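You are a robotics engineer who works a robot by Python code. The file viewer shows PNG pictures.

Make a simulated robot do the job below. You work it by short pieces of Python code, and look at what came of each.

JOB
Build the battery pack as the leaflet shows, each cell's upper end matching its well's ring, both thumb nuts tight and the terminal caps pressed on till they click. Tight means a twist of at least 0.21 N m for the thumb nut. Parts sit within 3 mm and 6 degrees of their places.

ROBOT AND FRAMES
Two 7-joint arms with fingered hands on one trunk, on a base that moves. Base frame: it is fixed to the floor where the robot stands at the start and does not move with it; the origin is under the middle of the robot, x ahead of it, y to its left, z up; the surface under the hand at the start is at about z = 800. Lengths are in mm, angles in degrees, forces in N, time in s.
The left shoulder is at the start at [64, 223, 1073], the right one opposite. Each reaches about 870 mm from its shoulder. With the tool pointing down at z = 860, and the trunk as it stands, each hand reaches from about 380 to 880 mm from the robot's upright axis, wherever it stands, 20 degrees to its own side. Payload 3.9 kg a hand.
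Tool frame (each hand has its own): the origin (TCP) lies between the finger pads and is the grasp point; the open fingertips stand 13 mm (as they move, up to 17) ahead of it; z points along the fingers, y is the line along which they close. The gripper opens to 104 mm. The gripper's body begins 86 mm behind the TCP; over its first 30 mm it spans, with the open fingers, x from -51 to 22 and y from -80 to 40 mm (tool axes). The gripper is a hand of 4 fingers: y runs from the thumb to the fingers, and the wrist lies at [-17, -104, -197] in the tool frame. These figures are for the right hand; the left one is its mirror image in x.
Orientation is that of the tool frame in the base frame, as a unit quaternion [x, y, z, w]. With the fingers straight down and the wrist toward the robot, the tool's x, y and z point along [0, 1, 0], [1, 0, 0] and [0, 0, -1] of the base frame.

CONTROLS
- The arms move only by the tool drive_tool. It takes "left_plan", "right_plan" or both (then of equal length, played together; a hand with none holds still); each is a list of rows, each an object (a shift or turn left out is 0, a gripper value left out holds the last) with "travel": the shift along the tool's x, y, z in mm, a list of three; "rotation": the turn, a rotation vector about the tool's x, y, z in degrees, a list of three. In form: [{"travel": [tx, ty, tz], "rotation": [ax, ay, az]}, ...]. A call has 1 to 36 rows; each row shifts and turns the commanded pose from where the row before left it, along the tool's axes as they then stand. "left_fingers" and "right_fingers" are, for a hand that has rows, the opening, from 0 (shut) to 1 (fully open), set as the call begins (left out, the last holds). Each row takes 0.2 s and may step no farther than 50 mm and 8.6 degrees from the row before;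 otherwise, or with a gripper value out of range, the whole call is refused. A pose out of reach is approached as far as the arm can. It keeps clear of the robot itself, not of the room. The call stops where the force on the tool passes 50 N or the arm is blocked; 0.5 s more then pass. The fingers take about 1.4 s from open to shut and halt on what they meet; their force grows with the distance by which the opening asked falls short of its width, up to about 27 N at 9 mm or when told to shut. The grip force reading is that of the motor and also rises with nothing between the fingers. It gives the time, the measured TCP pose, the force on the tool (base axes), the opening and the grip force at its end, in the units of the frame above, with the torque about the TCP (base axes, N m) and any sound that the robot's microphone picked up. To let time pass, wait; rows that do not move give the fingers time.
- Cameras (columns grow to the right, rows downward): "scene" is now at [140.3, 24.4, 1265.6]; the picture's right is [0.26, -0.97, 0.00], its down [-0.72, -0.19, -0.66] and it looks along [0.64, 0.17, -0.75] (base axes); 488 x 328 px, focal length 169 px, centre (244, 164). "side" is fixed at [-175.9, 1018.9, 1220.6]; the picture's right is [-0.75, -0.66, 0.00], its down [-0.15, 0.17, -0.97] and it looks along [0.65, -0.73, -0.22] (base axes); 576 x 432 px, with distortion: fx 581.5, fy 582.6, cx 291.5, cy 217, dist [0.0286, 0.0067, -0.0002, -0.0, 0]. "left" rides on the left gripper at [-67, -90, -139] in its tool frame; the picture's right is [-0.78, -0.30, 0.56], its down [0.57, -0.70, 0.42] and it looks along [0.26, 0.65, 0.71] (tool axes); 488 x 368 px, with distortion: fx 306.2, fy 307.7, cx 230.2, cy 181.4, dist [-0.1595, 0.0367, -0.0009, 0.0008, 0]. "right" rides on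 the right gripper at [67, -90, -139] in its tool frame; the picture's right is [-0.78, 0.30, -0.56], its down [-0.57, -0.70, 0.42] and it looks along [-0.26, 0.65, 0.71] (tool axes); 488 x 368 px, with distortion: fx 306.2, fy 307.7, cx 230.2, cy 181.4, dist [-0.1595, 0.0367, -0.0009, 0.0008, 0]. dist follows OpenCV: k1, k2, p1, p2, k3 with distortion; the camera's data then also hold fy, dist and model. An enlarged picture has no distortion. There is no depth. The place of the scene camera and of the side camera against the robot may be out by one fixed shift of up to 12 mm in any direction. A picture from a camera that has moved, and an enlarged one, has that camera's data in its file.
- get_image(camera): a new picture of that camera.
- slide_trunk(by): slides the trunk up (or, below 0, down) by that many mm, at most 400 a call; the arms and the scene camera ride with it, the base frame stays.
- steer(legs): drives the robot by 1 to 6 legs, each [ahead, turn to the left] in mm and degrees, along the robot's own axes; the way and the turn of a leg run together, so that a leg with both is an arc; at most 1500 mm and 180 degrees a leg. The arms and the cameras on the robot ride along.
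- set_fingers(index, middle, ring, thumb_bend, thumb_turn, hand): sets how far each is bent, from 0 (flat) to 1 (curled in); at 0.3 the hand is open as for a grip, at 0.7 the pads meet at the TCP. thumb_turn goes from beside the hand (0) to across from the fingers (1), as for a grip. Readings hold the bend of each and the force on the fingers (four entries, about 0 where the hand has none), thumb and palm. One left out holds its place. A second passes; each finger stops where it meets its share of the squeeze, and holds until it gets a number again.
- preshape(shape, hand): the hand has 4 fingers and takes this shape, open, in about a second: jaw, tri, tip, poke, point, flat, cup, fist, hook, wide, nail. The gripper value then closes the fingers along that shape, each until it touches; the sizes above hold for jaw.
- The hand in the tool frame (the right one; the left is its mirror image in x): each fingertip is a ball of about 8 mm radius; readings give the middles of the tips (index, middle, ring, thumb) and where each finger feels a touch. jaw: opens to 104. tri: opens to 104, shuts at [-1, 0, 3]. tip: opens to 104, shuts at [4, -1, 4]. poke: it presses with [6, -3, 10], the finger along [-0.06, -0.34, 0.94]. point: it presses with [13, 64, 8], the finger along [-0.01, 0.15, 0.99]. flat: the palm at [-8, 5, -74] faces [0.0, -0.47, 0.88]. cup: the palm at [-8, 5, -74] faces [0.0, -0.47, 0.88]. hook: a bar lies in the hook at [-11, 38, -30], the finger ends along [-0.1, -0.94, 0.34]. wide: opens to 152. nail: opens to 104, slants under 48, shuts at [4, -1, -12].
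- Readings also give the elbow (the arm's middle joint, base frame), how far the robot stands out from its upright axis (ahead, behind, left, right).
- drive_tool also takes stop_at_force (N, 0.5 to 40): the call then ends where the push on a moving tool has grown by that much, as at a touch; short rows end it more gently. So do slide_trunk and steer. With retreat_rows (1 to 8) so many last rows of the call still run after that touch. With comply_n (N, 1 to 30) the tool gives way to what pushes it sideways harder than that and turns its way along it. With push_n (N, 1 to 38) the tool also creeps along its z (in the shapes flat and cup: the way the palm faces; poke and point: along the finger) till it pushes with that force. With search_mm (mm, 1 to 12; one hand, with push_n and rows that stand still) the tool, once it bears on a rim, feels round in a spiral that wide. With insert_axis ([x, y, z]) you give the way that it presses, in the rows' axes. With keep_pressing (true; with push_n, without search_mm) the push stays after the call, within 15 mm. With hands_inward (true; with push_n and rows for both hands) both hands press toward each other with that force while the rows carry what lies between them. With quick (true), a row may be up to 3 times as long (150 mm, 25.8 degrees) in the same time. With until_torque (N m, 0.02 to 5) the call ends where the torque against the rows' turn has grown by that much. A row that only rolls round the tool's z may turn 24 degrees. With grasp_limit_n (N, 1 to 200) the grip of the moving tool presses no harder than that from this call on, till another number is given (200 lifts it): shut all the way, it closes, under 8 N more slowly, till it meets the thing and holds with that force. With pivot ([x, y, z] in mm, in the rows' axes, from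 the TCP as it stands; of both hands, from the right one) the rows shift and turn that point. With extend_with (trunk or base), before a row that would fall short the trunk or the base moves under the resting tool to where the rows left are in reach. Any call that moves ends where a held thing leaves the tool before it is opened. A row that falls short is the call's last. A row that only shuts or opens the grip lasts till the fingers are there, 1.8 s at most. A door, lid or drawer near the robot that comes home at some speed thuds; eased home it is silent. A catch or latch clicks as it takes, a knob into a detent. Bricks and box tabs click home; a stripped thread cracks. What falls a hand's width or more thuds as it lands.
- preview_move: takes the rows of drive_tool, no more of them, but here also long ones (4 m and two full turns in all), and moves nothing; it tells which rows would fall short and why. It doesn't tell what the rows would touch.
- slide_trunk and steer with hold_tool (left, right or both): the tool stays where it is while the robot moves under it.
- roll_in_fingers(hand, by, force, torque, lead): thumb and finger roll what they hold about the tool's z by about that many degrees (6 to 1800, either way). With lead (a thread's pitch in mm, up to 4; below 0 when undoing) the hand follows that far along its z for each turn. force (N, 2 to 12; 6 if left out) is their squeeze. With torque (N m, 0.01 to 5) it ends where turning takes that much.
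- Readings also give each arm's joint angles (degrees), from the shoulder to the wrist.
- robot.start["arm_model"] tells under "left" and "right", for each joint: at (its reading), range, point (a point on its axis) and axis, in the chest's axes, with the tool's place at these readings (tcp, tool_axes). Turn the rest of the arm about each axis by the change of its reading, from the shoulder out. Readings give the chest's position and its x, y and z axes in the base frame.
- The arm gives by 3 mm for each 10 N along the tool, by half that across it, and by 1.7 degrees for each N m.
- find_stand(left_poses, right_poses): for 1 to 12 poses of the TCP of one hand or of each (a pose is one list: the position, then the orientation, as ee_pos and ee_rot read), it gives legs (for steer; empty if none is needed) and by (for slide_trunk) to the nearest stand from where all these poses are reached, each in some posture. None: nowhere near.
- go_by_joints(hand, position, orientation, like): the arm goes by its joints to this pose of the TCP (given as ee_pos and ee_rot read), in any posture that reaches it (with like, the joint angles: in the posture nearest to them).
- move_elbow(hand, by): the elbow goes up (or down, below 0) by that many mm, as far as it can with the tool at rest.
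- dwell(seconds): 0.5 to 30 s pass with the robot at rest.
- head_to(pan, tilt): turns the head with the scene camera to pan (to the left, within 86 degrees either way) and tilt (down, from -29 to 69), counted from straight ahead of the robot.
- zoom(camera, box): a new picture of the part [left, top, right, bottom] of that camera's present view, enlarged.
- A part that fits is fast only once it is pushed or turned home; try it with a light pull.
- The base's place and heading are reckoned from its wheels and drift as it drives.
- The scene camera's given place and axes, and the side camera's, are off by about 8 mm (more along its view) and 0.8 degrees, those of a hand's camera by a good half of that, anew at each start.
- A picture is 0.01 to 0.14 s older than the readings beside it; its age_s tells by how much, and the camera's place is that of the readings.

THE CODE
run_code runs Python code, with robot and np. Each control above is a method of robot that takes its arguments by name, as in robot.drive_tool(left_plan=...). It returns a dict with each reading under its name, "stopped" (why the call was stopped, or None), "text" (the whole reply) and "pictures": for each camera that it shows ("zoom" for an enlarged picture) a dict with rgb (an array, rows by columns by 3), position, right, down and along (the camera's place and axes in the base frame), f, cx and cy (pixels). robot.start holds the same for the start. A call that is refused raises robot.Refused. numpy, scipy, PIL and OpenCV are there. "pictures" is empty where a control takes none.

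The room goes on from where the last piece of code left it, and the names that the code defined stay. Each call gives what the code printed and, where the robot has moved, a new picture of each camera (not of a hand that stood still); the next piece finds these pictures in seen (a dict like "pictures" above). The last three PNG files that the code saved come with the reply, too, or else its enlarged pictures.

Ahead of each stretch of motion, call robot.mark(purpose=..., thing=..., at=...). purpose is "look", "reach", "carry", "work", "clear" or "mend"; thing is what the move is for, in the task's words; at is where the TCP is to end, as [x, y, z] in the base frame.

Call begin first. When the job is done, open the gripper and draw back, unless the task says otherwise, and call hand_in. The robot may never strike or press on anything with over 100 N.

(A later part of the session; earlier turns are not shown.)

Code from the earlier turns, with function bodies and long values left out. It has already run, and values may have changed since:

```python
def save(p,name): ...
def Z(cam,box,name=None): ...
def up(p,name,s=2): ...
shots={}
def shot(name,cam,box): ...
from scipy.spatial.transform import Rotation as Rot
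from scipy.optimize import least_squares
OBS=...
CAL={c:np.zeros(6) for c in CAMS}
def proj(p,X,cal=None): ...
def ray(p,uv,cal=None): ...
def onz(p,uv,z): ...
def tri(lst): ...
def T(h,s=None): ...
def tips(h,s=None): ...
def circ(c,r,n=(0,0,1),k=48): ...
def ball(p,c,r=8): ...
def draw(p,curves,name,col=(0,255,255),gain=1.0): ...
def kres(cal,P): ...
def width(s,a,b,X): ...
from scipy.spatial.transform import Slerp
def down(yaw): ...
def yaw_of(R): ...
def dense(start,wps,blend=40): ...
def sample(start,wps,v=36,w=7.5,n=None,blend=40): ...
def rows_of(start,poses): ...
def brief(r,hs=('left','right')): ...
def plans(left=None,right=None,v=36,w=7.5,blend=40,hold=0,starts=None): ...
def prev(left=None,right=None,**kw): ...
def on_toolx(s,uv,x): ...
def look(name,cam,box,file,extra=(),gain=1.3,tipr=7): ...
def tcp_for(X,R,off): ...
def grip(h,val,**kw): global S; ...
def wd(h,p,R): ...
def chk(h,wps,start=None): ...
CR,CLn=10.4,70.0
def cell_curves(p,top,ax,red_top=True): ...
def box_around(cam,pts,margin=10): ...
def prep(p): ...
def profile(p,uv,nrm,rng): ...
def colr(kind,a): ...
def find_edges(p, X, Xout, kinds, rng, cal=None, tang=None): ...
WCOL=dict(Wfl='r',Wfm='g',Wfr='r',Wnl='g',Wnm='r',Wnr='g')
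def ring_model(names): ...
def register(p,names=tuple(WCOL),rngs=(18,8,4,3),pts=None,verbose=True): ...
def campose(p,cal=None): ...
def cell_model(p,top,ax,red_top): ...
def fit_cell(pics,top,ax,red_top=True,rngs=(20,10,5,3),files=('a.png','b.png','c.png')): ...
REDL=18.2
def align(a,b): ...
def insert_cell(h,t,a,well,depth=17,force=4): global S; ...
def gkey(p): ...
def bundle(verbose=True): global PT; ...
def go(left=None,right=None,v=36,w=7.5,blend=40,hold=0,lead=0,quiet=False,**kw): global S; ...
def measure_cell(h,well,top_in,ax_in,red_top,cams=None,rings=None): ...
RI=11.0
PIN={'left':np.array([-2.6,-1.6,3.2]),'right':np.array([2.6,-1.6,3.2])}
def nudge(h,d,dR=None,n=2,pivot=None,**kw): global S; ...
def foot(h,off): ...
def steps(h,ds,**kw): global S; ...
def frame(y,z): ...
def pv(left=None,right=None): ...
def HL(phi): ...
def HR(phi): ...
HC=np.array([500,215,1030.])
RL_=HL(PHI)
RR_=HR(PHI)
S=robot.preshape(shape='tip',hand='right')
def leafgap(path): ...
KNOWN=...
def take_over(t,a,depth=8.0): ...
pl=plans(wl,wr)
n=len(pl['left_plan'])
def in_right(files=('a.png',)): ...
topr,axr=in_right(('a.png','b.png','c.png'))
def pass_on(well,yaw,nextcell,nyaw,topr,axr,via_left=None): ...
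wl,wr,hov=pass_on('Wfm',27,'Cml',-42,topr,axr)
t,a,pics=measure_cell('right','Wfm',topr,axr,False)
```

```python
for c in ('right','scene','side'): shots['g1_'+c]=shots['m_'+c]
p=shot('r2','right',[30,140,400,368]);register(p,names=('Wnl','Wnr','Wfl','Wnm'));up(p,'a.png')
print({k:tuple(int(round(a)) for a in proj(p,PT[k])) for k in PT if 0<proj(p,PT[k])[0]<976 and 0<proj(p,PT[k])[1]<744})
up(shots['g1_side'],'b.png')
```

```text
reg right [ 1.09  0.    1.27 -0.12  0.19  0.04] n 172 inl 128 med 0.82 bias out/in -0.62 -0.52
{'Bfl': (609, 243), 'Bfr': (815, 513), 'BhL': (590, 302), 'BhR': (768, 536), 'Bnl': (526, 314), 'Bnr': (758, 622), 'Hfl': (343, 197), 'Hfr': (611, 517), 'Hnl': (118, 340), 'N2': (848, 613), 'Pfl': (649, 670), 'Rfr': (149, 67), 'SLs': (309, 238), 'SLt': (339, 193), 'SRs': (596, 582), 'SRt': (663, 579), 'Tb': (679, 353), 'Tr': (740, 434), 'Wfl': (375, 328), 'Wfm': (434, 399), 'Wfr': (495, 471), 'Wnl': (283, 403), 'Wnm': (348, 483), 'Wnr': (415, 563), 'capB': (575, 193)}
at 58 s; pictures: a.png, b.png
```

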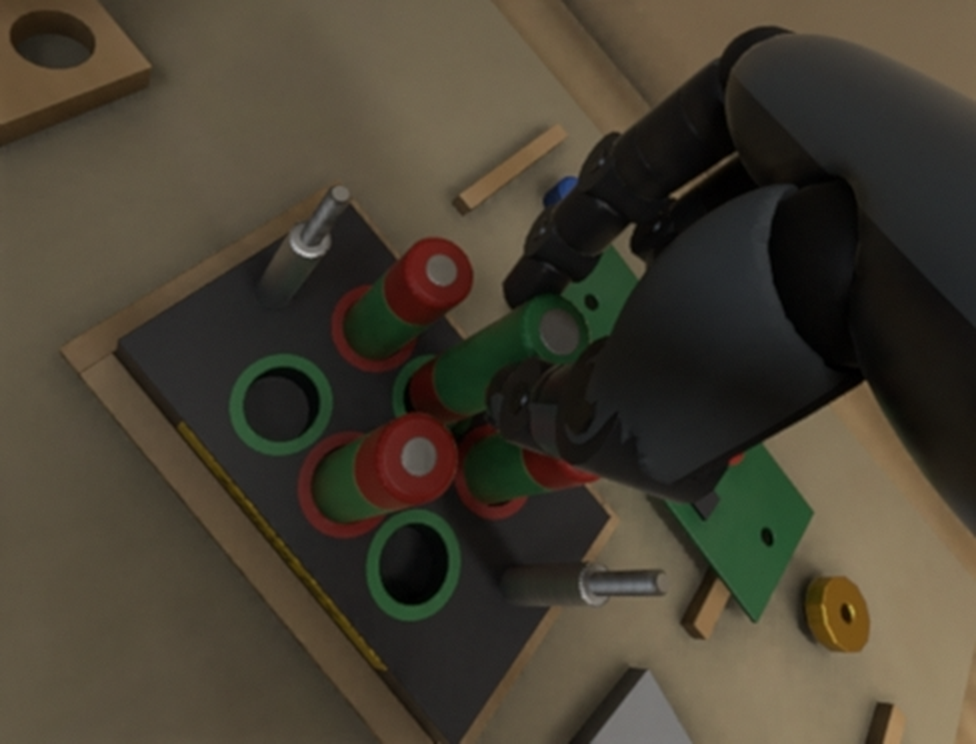

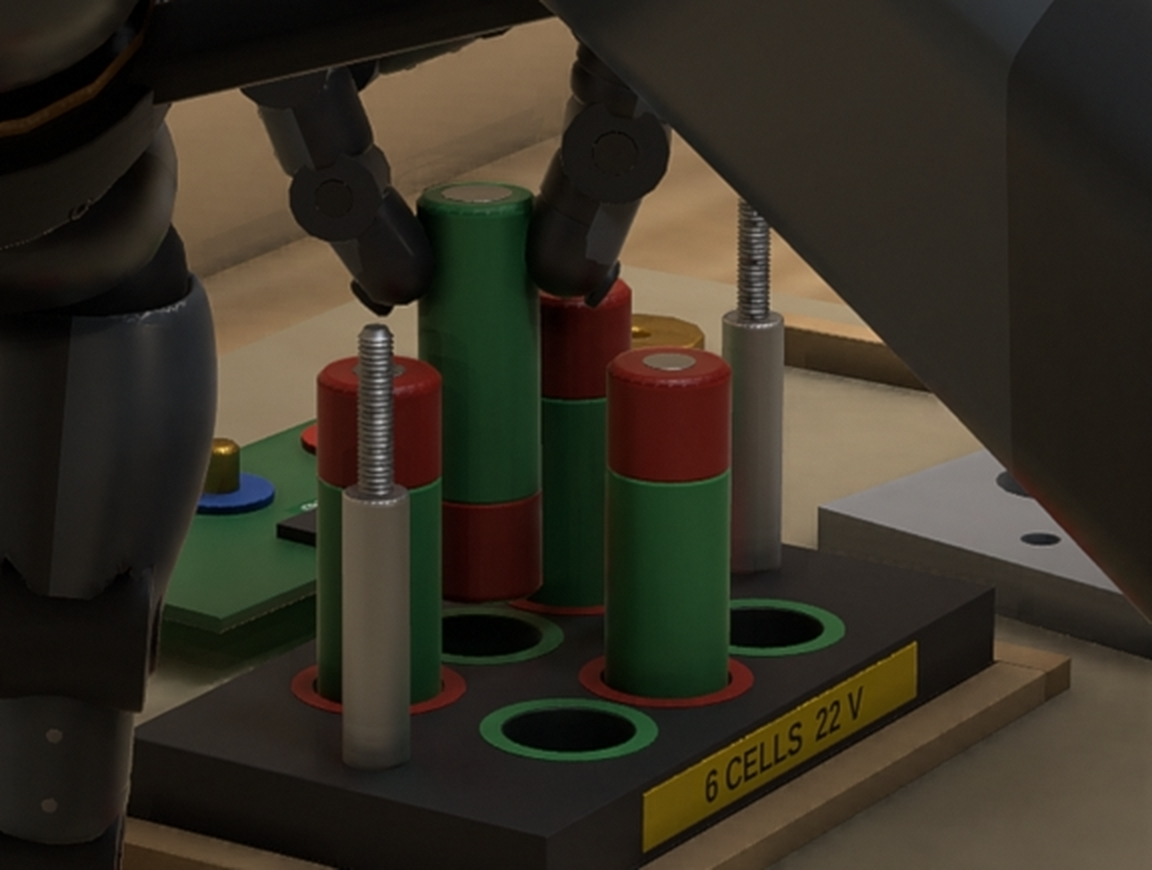

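```python
OBS['r2']=dict(Bfr=(814,513),BhL=(591,302),BhR=(768,537),Bnr=(754,619),Hnl=(118,342),N2=(847,612),Pfl=(648,670),Rfr=(151,67),SLs=(310,239),SLt=(340,193),Wfl=(376,329),Wnl=(281,404),Wnr=(413,564),Hfr=(609,516),Tfl=(441,270),Tnm=(418,456),G1=(558,331))
OBS['g1_scene']=dict(Tfl=(376,229),Tnm=(468,337),Wnl=(367,467),Wnr=(585,490),BhL=(599,214),SRt=(705,259))
OBS['g1_side']=dict(Tfl=(379,371),Tnm=(669,361),G1=(475,193))
bundle()
def fit_cell(pics,top,ax,red_top=True,rngs=(20,10,5,3),files=('a.png','b.png','c.png'),pts=()):
    ax0=np.array(ax,float)/np.linalg.norm(ax);e1=np.cross(ax0,[1,0,0] if abs(ax0[0])<.9 else [0,1,0]);e1/=np.linalg.norm(e1);e2=np.cross(ax0,e1)
    def un(x): a=ax0+x[3]*e1/70+x[4]*e2/70;return np.array(top)+x[:3],a/np.linalg.norm(a)
    def man(x):
        t,a=un(x);r=[np.zeros(1)]
        for i,kind,uv in pts:
            p=pics[i]
            if kind=='top': r.append((proj(p,t)-uv)*3)
            else:
                o,d=ray(p,uv);n=np.cross(d,a);n/=np.linalg.norm(n);r.append([(abs((t-o)@n)-CR)/0.08])
        return np.concatenate(r)
    x=np.zeros(5)
    if pts: x=least_squares(lambda x:np.r_[man(x),x/3],x).x
    for rng in rngs:
        E=[]
        for p in pics:
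            X,O,K,Tn=cell_model(p,*un(x),red_top);E.append(find_edges(p,X,O,K,rng,None,Tn))
        def res(x):
            e=np.concatenate([w*((proj(p,cell_model(p,*un(x),red_top)[0])-f)*n).sum(1)/1.5 for p,(f,n,w) in zip(pics,E)]);s=max(1,rng/5)
            return np.r_[np.sign(e)*s*np.sqrt(np.log1p((e/s)**2)),x/15,man(x)]
        x=least_squares(res,x).x
    t,a=un(x)
    for p,(f,n,w),fn in zip(pics,E,files):
        e=((proj(p,cell_model(p,t,a,red_top)[0])-f)*n).sum(1)[w>0];print(' cell',p['cam'],'n',len(e),'inl',(abs(e)<2).sum(),'med',np.median(abs(e)).round(2) if len(e) else None)
        draw(p,cell_curves(p,t,a)[:4]+[circ(t,4.2 if red_top else 5.9,a),circ(t+a*(REDL if red_top else CLn-REDL),CR,a)]+[circ(PT[k],RI) for k in WCOL],fn,gain=1.3)
    if pts: print(' manual',man(x))
    print(' top',t,'bottom',t+CLn*a,'tilt',np.degrees(np.arccos(min(1,abs(a[2])))).round(2))
    return t,a
for p in pics: p.pop('cal',None)
register(pics[0],names=('Wnl','Wnr','Wfl','Wnm'),pts=dict(Tfl=(351,136),Tnm=(298,573),BhL=(702,211)));register(pics[1]);register(pics[2])
t,a=fit_cell(pics,t,a,False,rngs=(6,4,3),pts=[(0,'top',(628,281)),(2,'top',(475,193)),(2,'sil',(539,340)),(2,'sil',(543,560)),(2,'sil',(418,330))])
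print('foot-well',t+70*a-PT['Wfm'])
```

```text
{'h2_base': 0.89, 'h2_rack': 0.99, 'h2_plate': 0.65, 'l0_rack': 0.8, 'l0_base': 0.87, 'r0_board': 0.78, 's_rack': 0.68, 's_base': 0.64, 's_plate': 0.53, 'l1_rack': 0.82, 'l1_base': 0.72, 'le3': 0.63, 'l4': 0.65, 'l4b': 0.9, 'r1': 1.68, 'r2': 0.96, 'g1_scene': 0.55, 'g1_side': 0.27}
[[ -0.32   0.11  -1.54  -0.81  -0.53   0.08  -2.27   0.7   -1.37  -1.02  -0.02  -0.56  -0.6   -0.7    1.97   2.79  19.63  21.49]
 [  1.07   0.01   0.62  -0.37  -0.12   1.71  -0.33   0.51  -0.12   0.02  -0.7   -0.12  -0.82  -0.56   0.11   2.08 -13.53 -12.98]]
scene [-10.56   8.12   1.44  -0.67   1.22   0.3 ]
side [ 0.23  1.45  1.46 -0.28 -0.08  0.51]
left [-5.21  0.29  0.55 -0.05 -0.28  0.14]
right [-0.42 -0.51 -8.53 -0.54 -0.52  0.34]
('left', np.float64(302.0), np.float64(396.0), np.float64(1208.0)) [ 0.08  0.16 -0.96 -0.05  0.05 -0.09]
('left', np.float64(394.0), np.float64(254.0), np.float64(1066.0)) [-0.04  0.22  0.07 -0.05 -0.08  0.03]
('left', np.float64(403.0), np.float64(143.0), np.float64(1019.0)) [ 0.29 -0.66 -0.13  0.08  0.1   0.06]
('left', np.float64(408.0), np.float64(141.0), np.float64(1051.0)) [-0.19  0.13  0.93  0.02 -0.07 -0.  ]
('right', np.float64(398.0), np.float64(5.0), np.float64(1062.0)) [-0.48  0.14  0.04 -0.   -0.13  0.07]
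('right', np.float64(413.0), np.float64(175.0), np.float64(1051.0)) [ 0.69  0.16  0.06 -0.07  0.12 -0.03]
('right', np.float64(523.0), np.float64(61.0), np.float64(1220.0)) [ 0.11 -0.04 -0.23 -0.02 -0.   -0.02]
('scene', np.float64(139.0), np.float64(22.0), np.float64(1262.0)) [ 0.89  0.36  0.16 -0.14  1.43  0.07]
('scene', np.float64(139.0), np.float64(22.0), np.float64(1263.0)) [-0.98 -0.33 -0.15  0.1  -0.3  -0.05]
Cmr [427.05 320.39 882.55] [-0.32 -0.54  0.07]
Wfl [509.93 188.53 832.39] [-0.36 -0.61 -0.03]
Wnr [478.37 123.1  832.38] [-0.52 -0.61 -0.03]
SLt [488.33 215.64 905.79] [-0.24 -0.63  0.08]
SRt [500.56  96.21 905.82] [-0.43 -0.72  0.03]
PhL [483.85  28.73 823.19] [-0.57 -0.63 -0.04]
BhL [599.34 148.83 824.21] [-0.29 -0.66 -0.07]
 reg right [-0.18 -0.45  0.58 -0.28  0.27 -0.06] n 81 inl 59 med 0.71 bias out/in -0.19 0.51
 reg scene [-3.99 -1.04 -0.23  0.02  0.01 -0.  ] n 236 inl 224 med 0.34 bias out/in -0.27 -0.14
 reg side [-0.08  0.09 -0.14  0.    0.01  0.02] n 178 inl 144 med 0.74 bias out/in -0.41 -1.18
 cell right n 13 inl 10 med 0.7
 cell scene n 35 inl 31 med 0.49
 cell side n 22 inl 14 med 0.74
 manual [ 0.    1.42 -2.05  3.23  2.84 -1.13  0.05 -0.92]
 top [513.65 157.88 911.51] bottom [510.61 159.53 841.59] tilt 2.83
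foot-well [-2.36  1.72  9.24]
at 58 s; pictures: a.png, b.png, c.png
```

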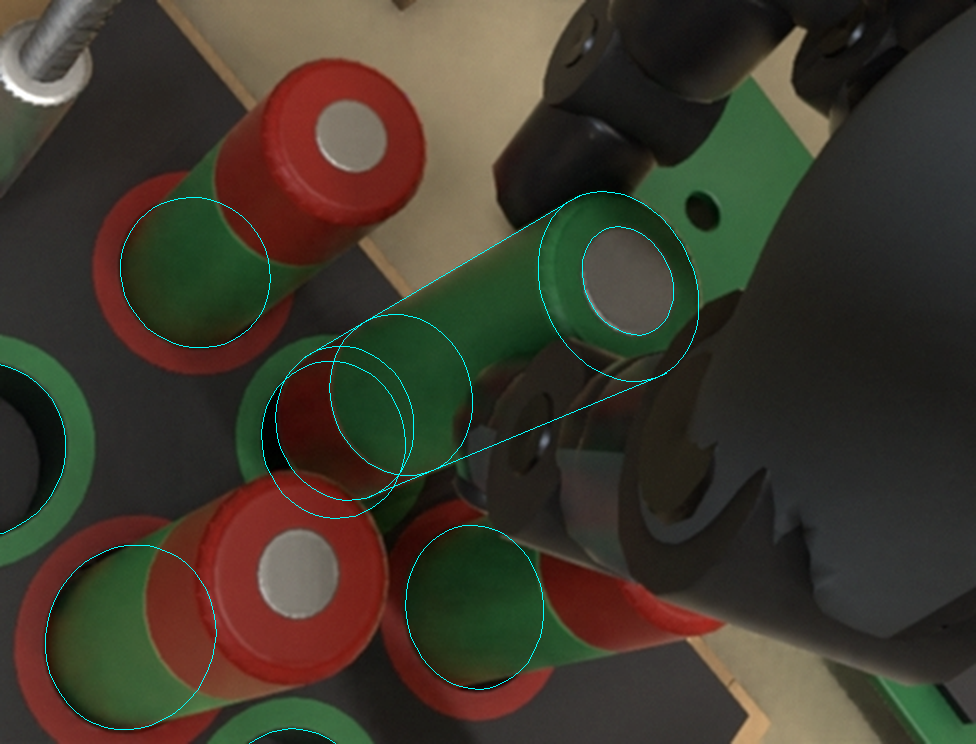

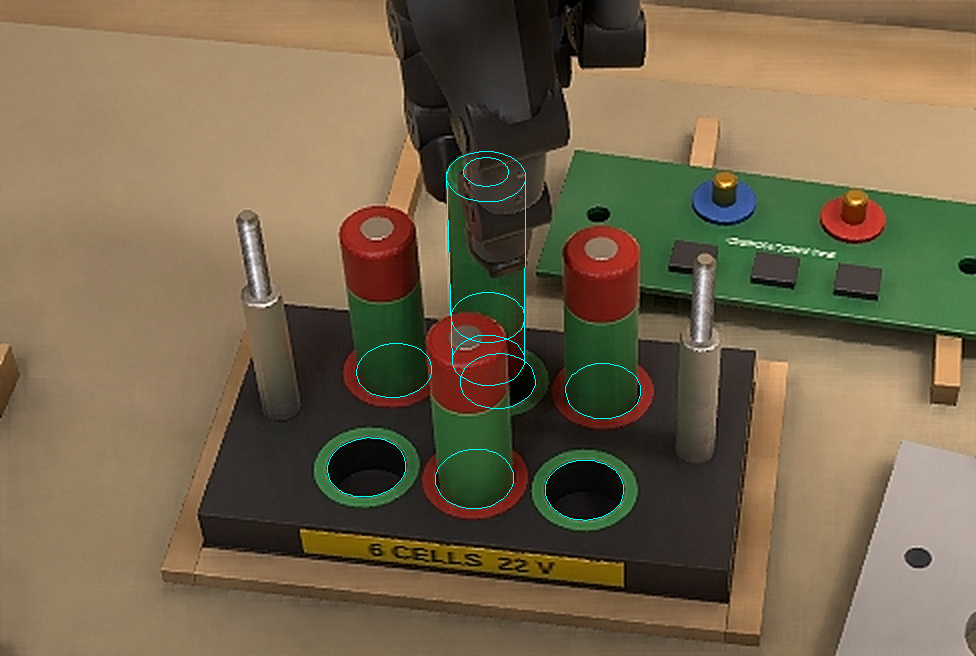

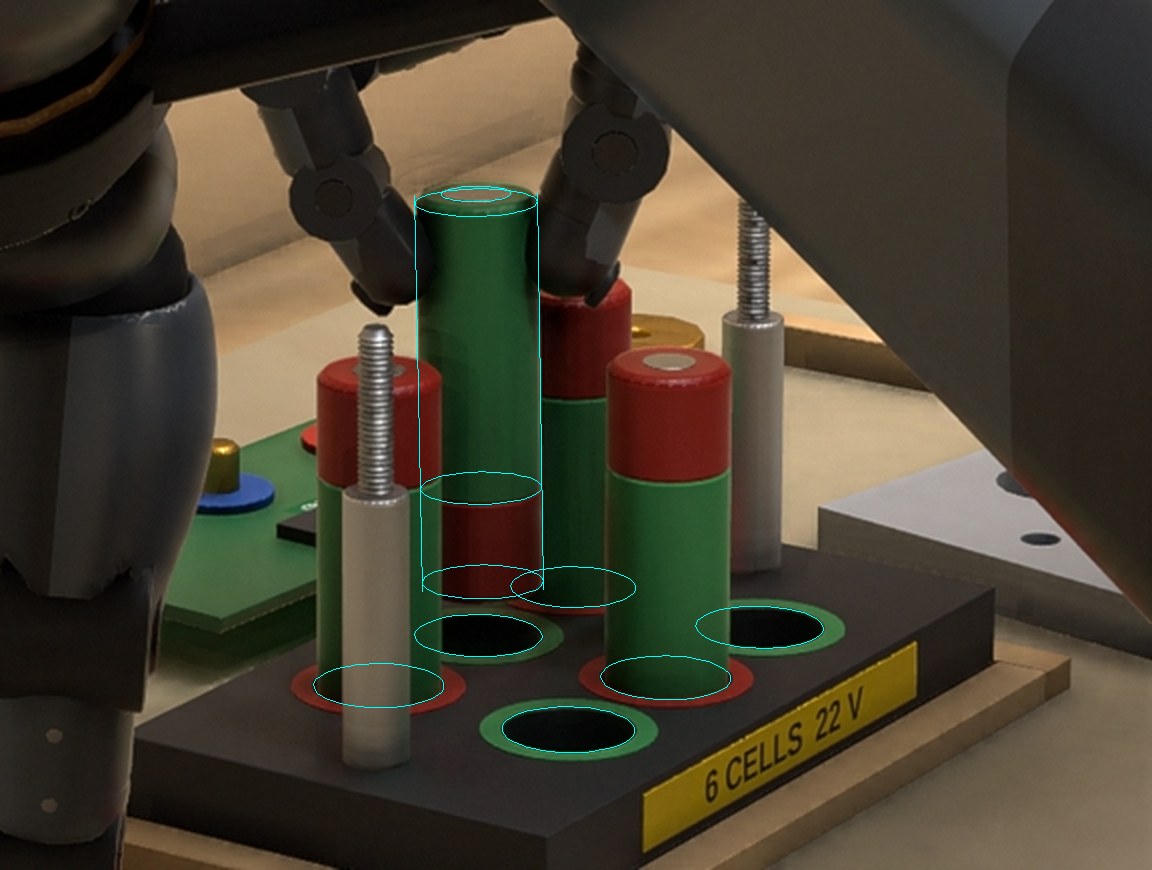

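```python
KNOWN=[k for k in KNOWN if not k[0].startswith('x_')]
bundle()
for p in pics: p.pop('cal',None)
register(pics[0],names=('Wnl','Wnr','Wfl','Wnm'),pts=dict(Tfl=(351,136),Tnm=(298,573),BhL=(702,211)));register(pics[1]);register(pics[2])
t,a=fit_cell(pics,t,a,False,rngs=(6,4,3),files=('a.png',),pts=[(0,'top',(628,281)),(2,'top',(475,193)),(2,'sil',(539,340)),(2,'sil',(543,560)),(2,'sil',(418,330))])
print('foot-well',t+70*a-PT['Wfm'],'G1',PT['G1'],'Tfl',PT['Tfl']-PT['Wfl'],'Tnm',PT['Tnm']-PT['Wnm'])
pr,Rr=T('right');print(Rr.inv().apply(t-pr),Rr.inv().apply(a))
```

```text
{'h2_base': 0.87, 'h2_rack': 0.95, 'h2_plate': 0.66, 'l0_rack': 0.78, 'l0_base': 0.87, 'r0_board': 0.79, 's_rack': 0.67, 's_base': 0.65, 's_plate': 0.54, 'l1_rack': 0.83, 'l1_base': 0.7, 'le3': 0.63, 'l4': 0.65, 'l4b': 0.89, 'r1': 1.61, 'r2': 0.96, 'g1_scene': 0.58, 'g1_side': 0.29}
[[ 0.18  0.65 -0.92 -0.18  0.1   0.24 -2.36  0.99 -1.04 -0.47  0.55 -0.26 -0.24 -0.36]
 [ 0.64 -0.44  0.28 -0.71 -0.45  1.43 -0.45  0.04 -0.37 -0.3  -1.02 -0.56 -0.47 -0.17]]
scene [-13.06   7.25   1.68  -0.58   0.98   0.22]
side [-0.24  2.11  2.04 -0.27 -0.09  0.51]
left [-5.48  0.9   0.94 -0.01 -0.29  0.12]
right [-0.82 -0.88 -8.28 -0.55 -0.51  0.35]
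('left', np.float64(302.0), np.float64(396.0), np.float64(1208.0)) [ 0.11  0.14 -0.75 -0.05  0.04 -0.09]
('left', np.float64(394.0), np.float64(254.0), np.float64(1066.0)) [-0.16  0.1   0.19 -0.04 -0.1   0.03]
('left', np.float64(403.0), np.float64(143.0), np.float64(1019.0)) [ 0.25 -0.42 -0.29  0.07  0.09  0.05]
('left', np.float64(408.0), np.float64(141.0), np.float64(1051.0)) [-0.22  0.36  0.79  0.   -0.07  0.  ]
('right', np.float64(398.0), np.float64(5.0), np.float64(1062.0)) [-0.52  0.23  0.02 -0.02 -0.13  0.09]
('right', np.float64(413.0), np.float64(175.0), np.float64(1051.0)) [ 0.64 -0.01  0.13 -0.04  0.14 -0.04]
('right', np.float64(523.0), np.float64(61.0), np.float64(1220.0)) [ 0.03 -0.09 -0.26 -0.   -0.03 -0.01]
('scene', np.float64(139.0), np.float64(22.0), np.float64(1263.0)) [-0.04  0.03  0.01 -0.02  0.03  0.01]
Cmr [427.26 321.04 882.36] [ 0.2   0.65 -0.18]
Wfl [510.16 189.21 832.25] [ 0.24  0.68 -0.14]
Wnr [478.64 123.83 832.25] [ 0.28  0.73 -0.13]
SLt [488.49 216.36 905.64] [ 0.16  0.72 -0.16]
SRt [500.78  97.02 905.68] [ 0.22  0.81 -0.14]
PhL [484.17  29.47 823.05] [ 0.32  0.74 -0.14]
BhL [599.6  149.48 824.07] [ 0.26  0.65 -0.14]
 reg right [-0.42 -0.7   0.77 -0.28  0.32 -0.09] n 81 inl 62 med 0.75 bias out/in -0.17 0.6
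 reg scene [ 0.    0.17  0.   -0.01  0.04  0.02] n 236 inl 222 med 0.38 bias out/in -0.31 -0.14
 reg side [-0.08  0.1  -0.16  0.    0.01  0.01] n 178 inl 143 med 0.71 bias out/in -0.39 -1.23
 cell right n 13 inl 10 med 0.67
 manual [ 0.    1.54 -2.01  3.28  2.76 -1.22  0.03 -1.03]
 top [513.81 158.65 911.34] bottom [510.87 160.22 841.42] tilt 2.73
foot-well [-2.35  1.71  9.2 ] G1 [514.07 158.73 911.5 ] Tfl [-0.17  0.33 55.81] Tnm [ 0.51 -0.62 55.88]
[ 0.93 -2.57 -7.1 ] [-0.01  0.01  1.  ]
at 58 s; pictures: a.png
```

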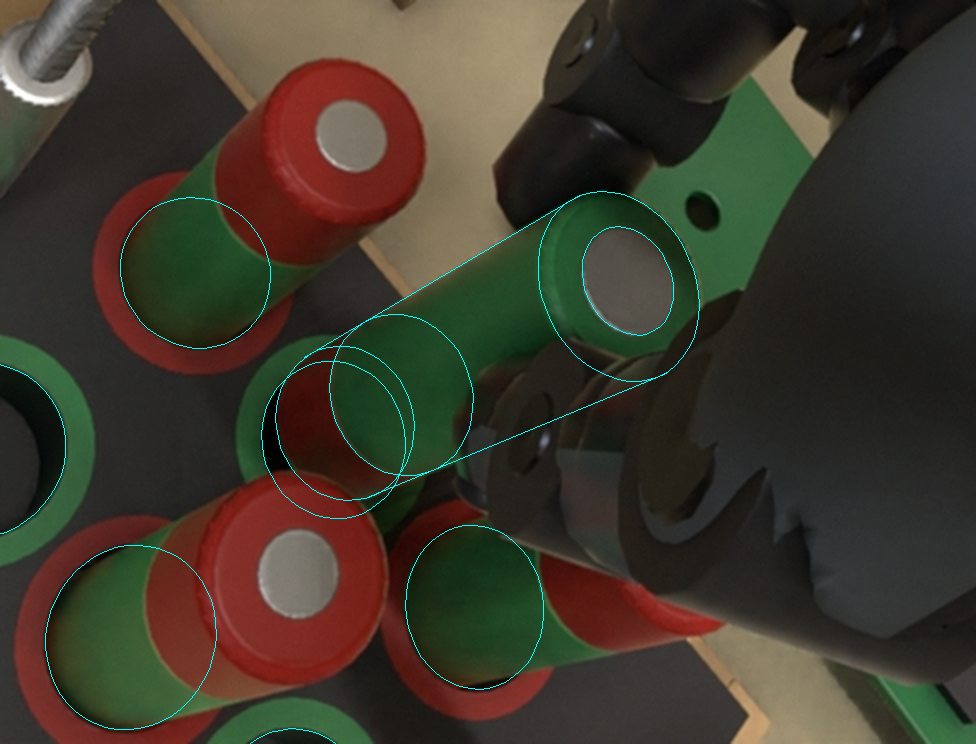

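```python
def approach_cell(h,t,a,well,z=2.5):
    p0,R0=T(h);bot=t+CLn*a;off=R0.inv().apply(bot-p0)
    nudge(h,PT[well]+[0,0,z]-bot,align(a,[0,0,-1]),n=3,pivot=off)
    print('foot by readings',foot(h,off)-PT[well]);return R0.inv().apply(t-p0),R0.inv().apply(a)
def measure2(h,well,top_in,ax_in,red_top,rings,rngs=(8,5,3)):
    p0,R0=T(h);top=p0+R0.apply(top_in);ax=R0.apply(ax_in);pics=[]
    for cam,m in ((h,55),('scene',14),('side',16)):
        p=shot('m_'+cam,cam,box_around(cam,[top,PT[well],PT['Wfm'],PT['Wnm']] if cam!=h else [top,PT[well],top+ax*70],m))
        register(p,names=rings if cam==h else tuple(WCOL),verbose=cam==h);pics.append(p)
    # the green end's disc in the hand camera pins the top
    p=pics[0];pts=[]
    if not red_top:
        uv=disc(p,proj(p,top));print(' disc',uv,'predicted',proj(p,top))
        if uv is not None: pts=[(0,'top',uv)]
    t,a=fit_cell(pics,top,ax,red_top,rngs=rngs,pts=pts)
    print(' foot-well',t+CLn*a-PT[well],'in tool',R0.inv().apply(t-p0),R0.inv().apply(a))
    return t,a,pics
from scipy.ndimage import label,binary_opening,center_of_mass
def disc(p,uv):
    L=prep(p);m=binary_opening((abs(L[...,1]-L[...,0])<0.2)&(L.mean(-1)>np.log(12+35)),iterations=3);lb,n=label(m)
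    k=lb[int(uv[1]/2),int(uv[0]/2)]
    if k==0 or not 500<(lb==k).sum()<6000: return None
    c=center_of_mass(lb==k);return np.array([c[1]*2+1,c[0]*2+1])
ti,ai=approach_cell('right',t,a,'Wfm')
t,a,pics=measure2('right','Wfm',ti,ai,False,('Wnl','Wnr','Wfl','Wnm'))
```

```text
foot by readings [-0.3  -0.79  3.52]
 reg right [-0.93 -0.77  0.25 -0.21  0.12 -0.05] n 108 inl 81 med 0.86 bias out/in -0.08 1.01
 disc [637.49 290.43] predicted [637.71 288.07]
 cell right n 11 inl 7 med 0.72
 cell scene n 28 inl 25 med 0.61
 cell side n 11 inl 10 med 0.18
 manual [0.   0.12 0.04]
 top [513.03 157.65 905.04] bottom [513.   157.53 835.04] tilt 0.1
 foot-well [-0.21 -0.98  2.83] in tool [ 0.51 -2.39 -6.41] [-0.01  0.01  1.  ]
at 59 s; pictures: scene, right, side, a.png, b.png, c.png
```

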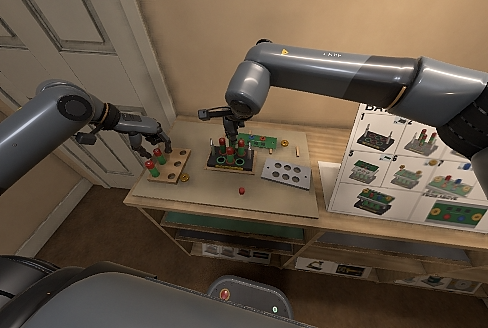

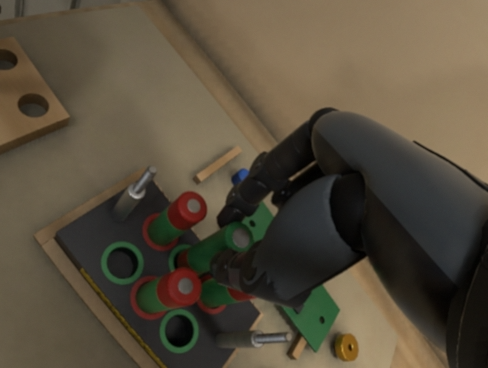

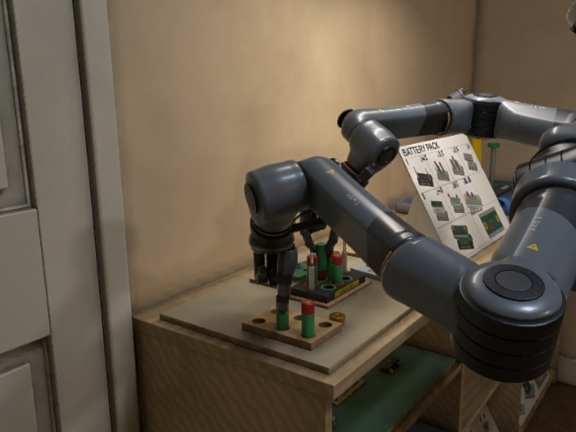

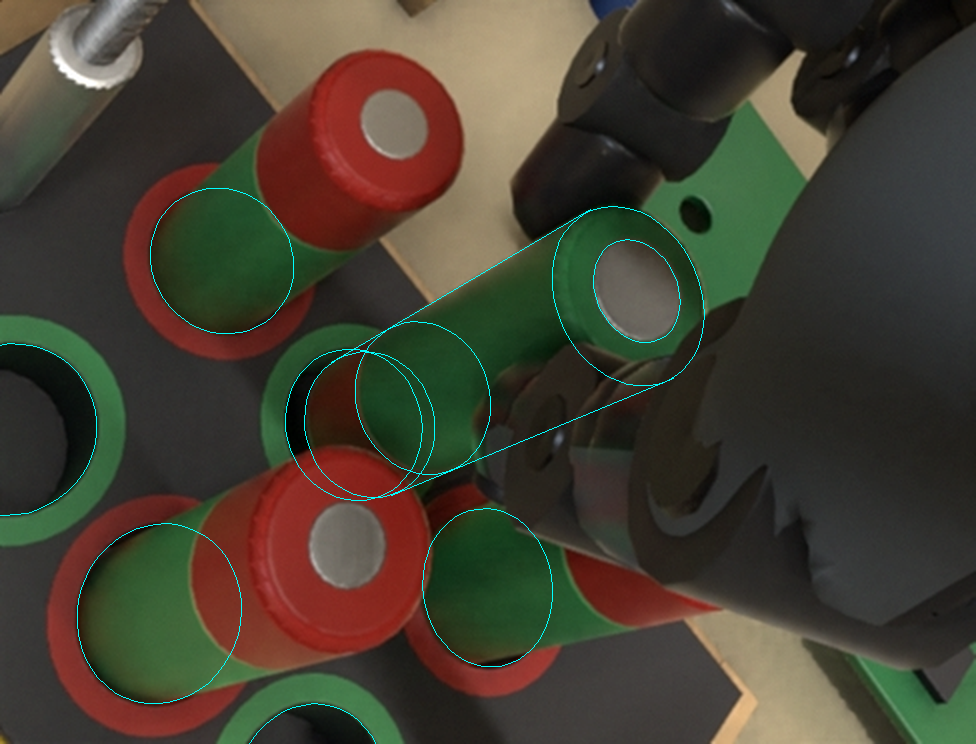

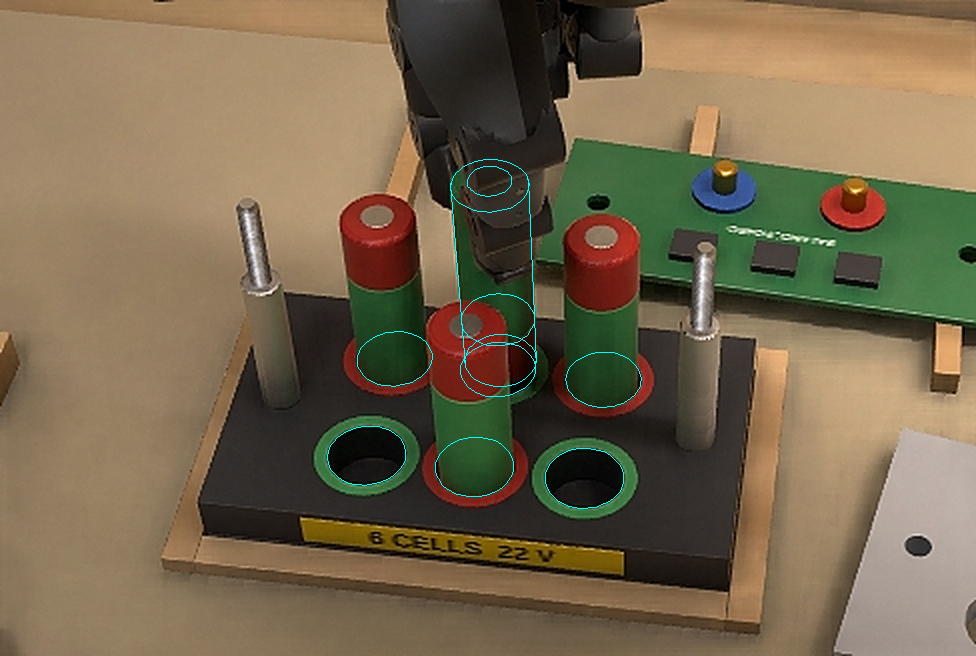

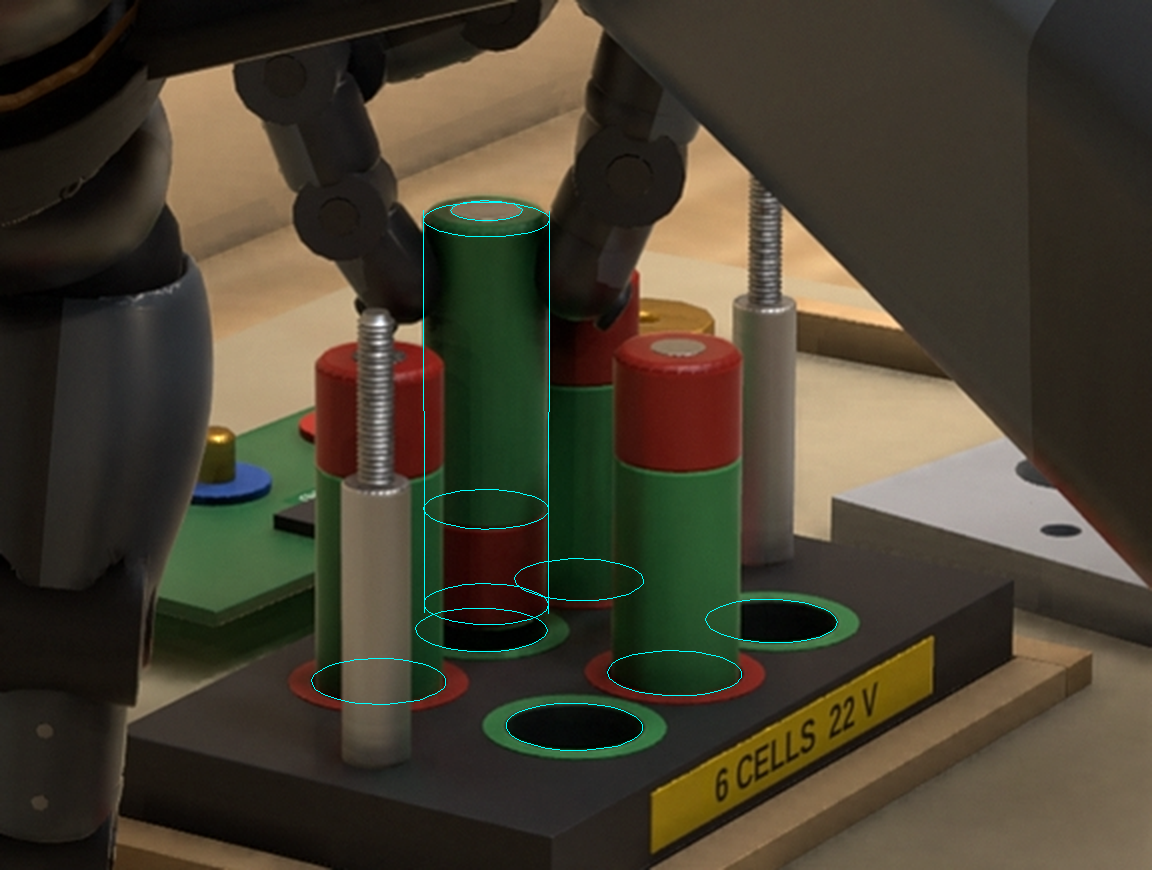

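```python
def seat_cell(h,t,a,well):
    p0,R0=T(h);bot=t+CLn*a;off=R0.inv().apply(bot-p0);e=PT[well]-bot
    rest=-e[2]+14.2+2.5-0.8-1.5
    steps(h,[[e[0],e[1],-0.8],[0,0,-1.5]]+[[0,0,-rest/5]]*5,stop_at_force=4);print('foot',foot(h,off)-PT[well])
seat_cell('right',t,a,'Wfm')
look('m2','side',[280,225,376,305],'a.png',gain=1.5);
```

```text
t 60.9 stopped None
right [514.3 160.4 881.7] yaw 26.9 z [-0.016, 0.005, -1.0] F [0.9, -0.1, 1.4] M [0.03, -0.01, 0.0] w 13.4 g 15.6
   tips [8.6, 11.3, 4.3] [0.8, -17.8, 2.8] ff [16.5, 0.1, 0.1, 0.0, 15.7, 0.0] q [94.4, 29.1, -78.3, 87.5, -112.1, 63.7, -121.8]
  >> right_touch: [[5.8, 7.0, 4.0], -, -, [1.2, -11.1, 2.1]]
  >> right joints allow a turn about the tool's z of: [100.0, -30.0]
foot [ -1.32   1.19 -14.07]
m2 {'Bfl': (12, 510), 'Bfr': (470, 332), 'BhL': (175, 519), 'BhR': (543, 372), 'Bnl': (251, 571), 'Bnr': (698, 384), 'Cfr': (11, 605), 'Cml': (75, 762), 'Cmr': (270, 666), 'Cnl': (358, 833), 'Cnr': (545, 731), 'Hfl': (158, 680), 'Hfr': (602, 461), 'Hnl': (559, 777), 'Hnr': (983, 540), 'N2': (642, 299), 'P1': (1043, 441), 'P2': (1139, 407), 'Pfl': (817, 465), 'PhL': (1027, 495), 'SLs': (397, 453), 'SLt': (397, 296), 'SRs': (755, 287), 'SRt': (756, 142), 'Tb': (249, 406), 'Tr': (377, 357), 'Wfl': (401, 634), 'Wfm': (495, 587), 'Wfr': (585, 541), 'Wnl': (581, 676), 'Wnm': (673, 627), 'Wnr': (761, 579), 'G1': (492, 168), 'Tfl': (400, 336), 'Tnm': (675, 327)}
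at 61 s; pictures: scene, right, side, a.png
```

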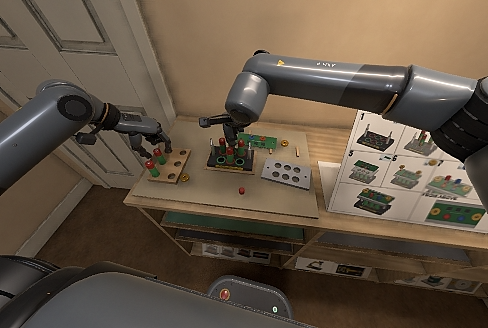

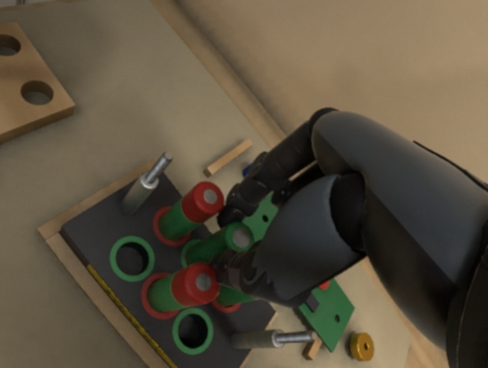

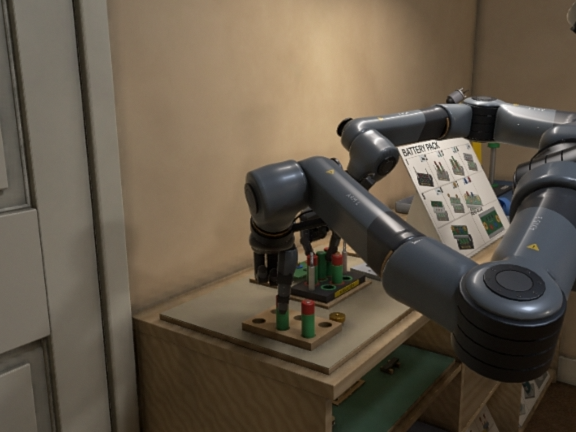

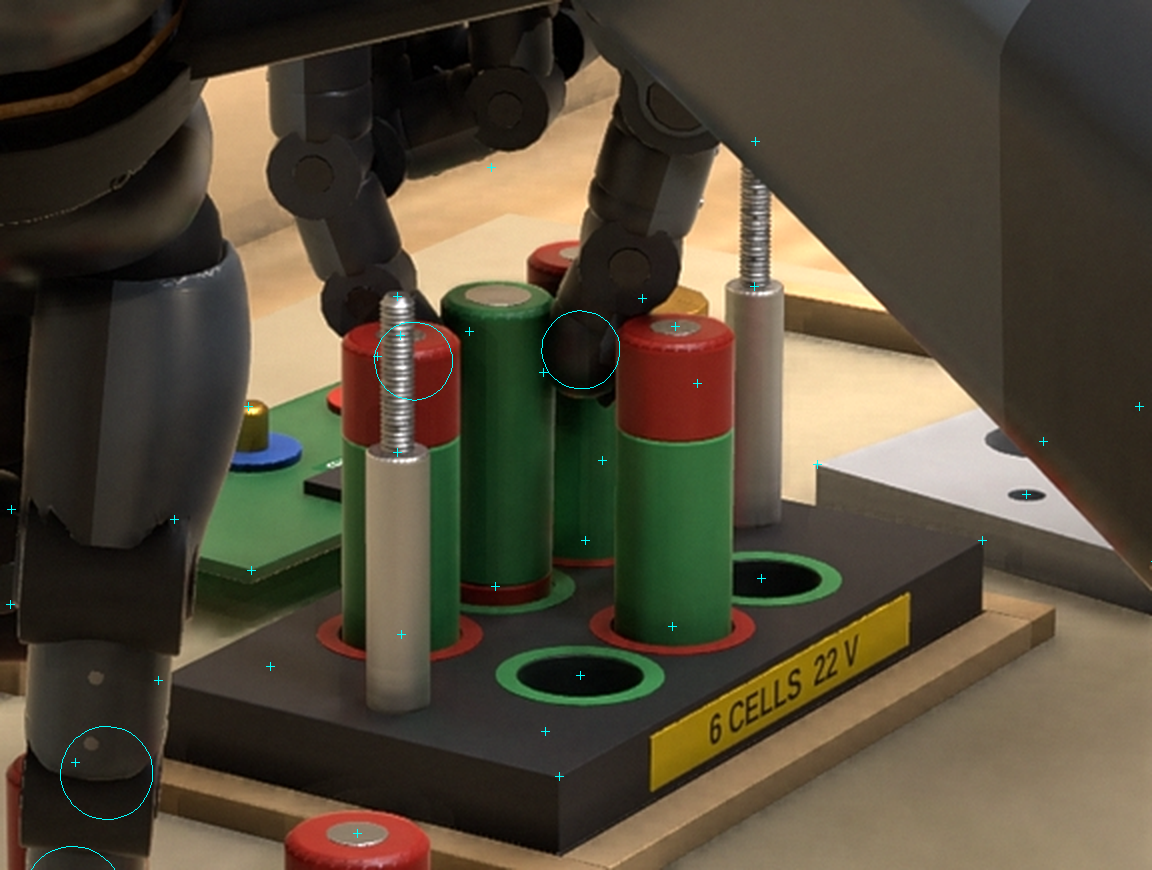

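```python
def to_handover(cell):
    global S
    robot.mark(purpose="reach",thing="next cell (right hand lets go of the seated one)",at=[float(x) for x in T('left')[0]])
    S=robot.drive_tool(left_plan=[{'travel':[0,0,0]}],right_plan=[{'travel':[0,0,0]}],left_fingers=0.0,right_fingers=0.26,grasp_limit_n=16);brief(S)
    p0,R0=T('left');top_in=R0.inv().apply(PT[cell]-p0);top_in[:2]=[-1.6,-1.5];print(top_in)
    hl=tcp_for(HC+[0,35,0],RL_,top_in);hr=tcp_for(HC+[3,-35-28,-2],RR_,PIN['right'])
    pr,Rr=T('right');sl=Slerp([0,1],Rot.concatenate([R0,RL_]));sr=Slerp([0,1],Rot.concatenate([Rr,RR_]))
    wl=[(p0+[0,0,45],R0,20),(p0+[25,-30,125],sl(.4),50),(hl,RL_)]
    wr=[(pr+[0,0,55],Rr,22),(np.array([(pr[0]+hr[0])/2,hr[1]-8,1000]),sr(.5),30),(hr,RR_)]
    gaps=leafgap(sample(T('right'),wr));print(gaps);chk('left',wl);chk('right',wr)
    txt=robot.preview_move(**plans(wl,wr))['text'];print(txt)
    assert min(gaps)>90 and 'every row' in txt and S['left_gripper_force']>10 and S['right_gripper_force']<1
    robot.mark(purpose="carry",thing="cell, to turn it over between the hands",at=[float(x) for x in hl])
    go(left=wl,right=wr)
    p0,R0=T('left');top=p0+R0.apply(top_in);ax=R0.apply([0.03,0.02,1]);tr=tips('right')
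    pics=[shot('y_'+cam,cam,box_around(cam,[top,top+ax*70,tr[0],tr[3]],m)) for cam,m in (('scene',10),('side',14),('left',25),('right',25))]
    t,a=fit_cell(pics,top,ax,True,files=('a.png','b.png'))
    print('in tool',R0.inv().apply(t-p0),R0.inv().apply(a))
    return t,a
t,a=to_handover('Cml')
```

```text
t 62.6 stopped None
left [424.8 370.6 874.5] yaw -42.1 z [-0.001, 0.002, -1.0] F [0.7, -0.4, -0.3] M [0.0, 0.02, 0.0] w 17.2 g 16.1
   tips [-8.2, 13.0, 2.6] [2.3, -15.8, 2.0] ff [12.5, 0.1, 0.1, 0.0, 13.0, 0.0] q [-24.6, 70.3, 31.6, 130.1, 93.7, -71.0, -19.6]
right [513.8 159.9 877.8] yaw 26.9 z [-0.02, 0.003, -1.0] F [0.2, 0.2, 0.5] M [-0.02, 0.0, -0.01] w 29.6 g 0.1
   tips [9.4, 21.1, 5.0] [-0.2, -25.1, 3.3] ff [0.0, 0.0, 0.0, 0.1, 0.1, 0.0] q [94.3, 29.0, -78.4, 87.5, -112.2, 63.6, -121.7]
  >> left_touch: [[-4.8, 8.7, 2.6], -, -, [1.0, -10.2, 2.9]]
  >> left joints allow a turn about the tool's z of: [180.0, -50.0]
  >> right joints allow a turn about the tool's z of: [100.0, -30.0]
[-1.6  -1.5  -8.01]
[258, 261, 254, 233, 211, 191, 172, 157, 143, 131, 122, 115, 111, 111, 113, 114]
left wrist dist [374, 376, 387, 403, 416, 427, 435, 439, 442, 441, 439, 436, 431, 425, 421, 419]
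right wrist dist [489, 490, 484, 468, 453, 439, 427, 416, 407, 401, 396, 394, 395, 398, 402, 403]
every row is in reach
left fingertips at the last pose, as now bent (base frame): [[511.0, 240.0, 1042.0], [502.0, 294.0, 1018.0], [505.0, 302.0, 999.0], [487.0, 241.0, 1023.0]]
right fingertips at the last pose, as now bent (base frame): [[523.0, 152.0, 1044.0], [508.0, 102.0, 1016.0], [510.0, 94.0, 997.0], [483.0, 151.0, 1019.0]]
t 66.3 stopped None
left [ 501.7  242.7 1029.8] yaw -0.0 z [-0.001, -1.0, 0.001] F [0.2, -0.3, -1.5] M [-0.01, 0.01, 0.0] w 14.0 g 16.1
   tips [-8.4, 13.2, 3.8] [0.8, -15.7, 1.8] ff [13.6, 0.0, 0.0, 0.0, 13.7, 0.0] q [-6.0, 48.6, 21.4, 117.9, 135.9, -47.0, 10.9]
right [ 507.2  147.2 1027.9] yaw -0.0 z [-0.001, 1.0, 0.004] F [0.0, 0.0, -0.5] M [0.02, -0.07, 0.02] w 28.0 g 0.0
   tips [9.4, 21.1, 5.0] [-0.5, -22.9, 2.5] ff [0.0, 0.0, 0.1, 0.0, 0.0, 0.0] q [35.3, 33.4, -37.4, 110.5, -144.4, 9.5, -90.5]
  >> left_touch: [[-5.1, 8.4, 4.0], -, -, [0.2, -10.7, 3.3]]
  >> left joints allow a turn about the tool's z of: [120.0, -170.0]
  >> right joints allow a turn about the tool's z of: [240.0, -140.0]
   err left [-0.26  0.71  0.79] [-0.05  0.01 -0.07]
   err right [ 1.81 -1.6   1.8 ] [0.23 0.08 0.04]
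 cell scene n 59 inl 59 med 0.66
 cell side n 32 inl 29 med 0.73
 top [ 502.37  252.17 1029.92] bottom [ 504.33  182.35 1025.2 ] tilt 86.13
in tool [ 0.1   0.66 -9.47] [0.07 0.   1.  ]
at 66 s; pictures: scene, right, left, side, a.png, b.png
```

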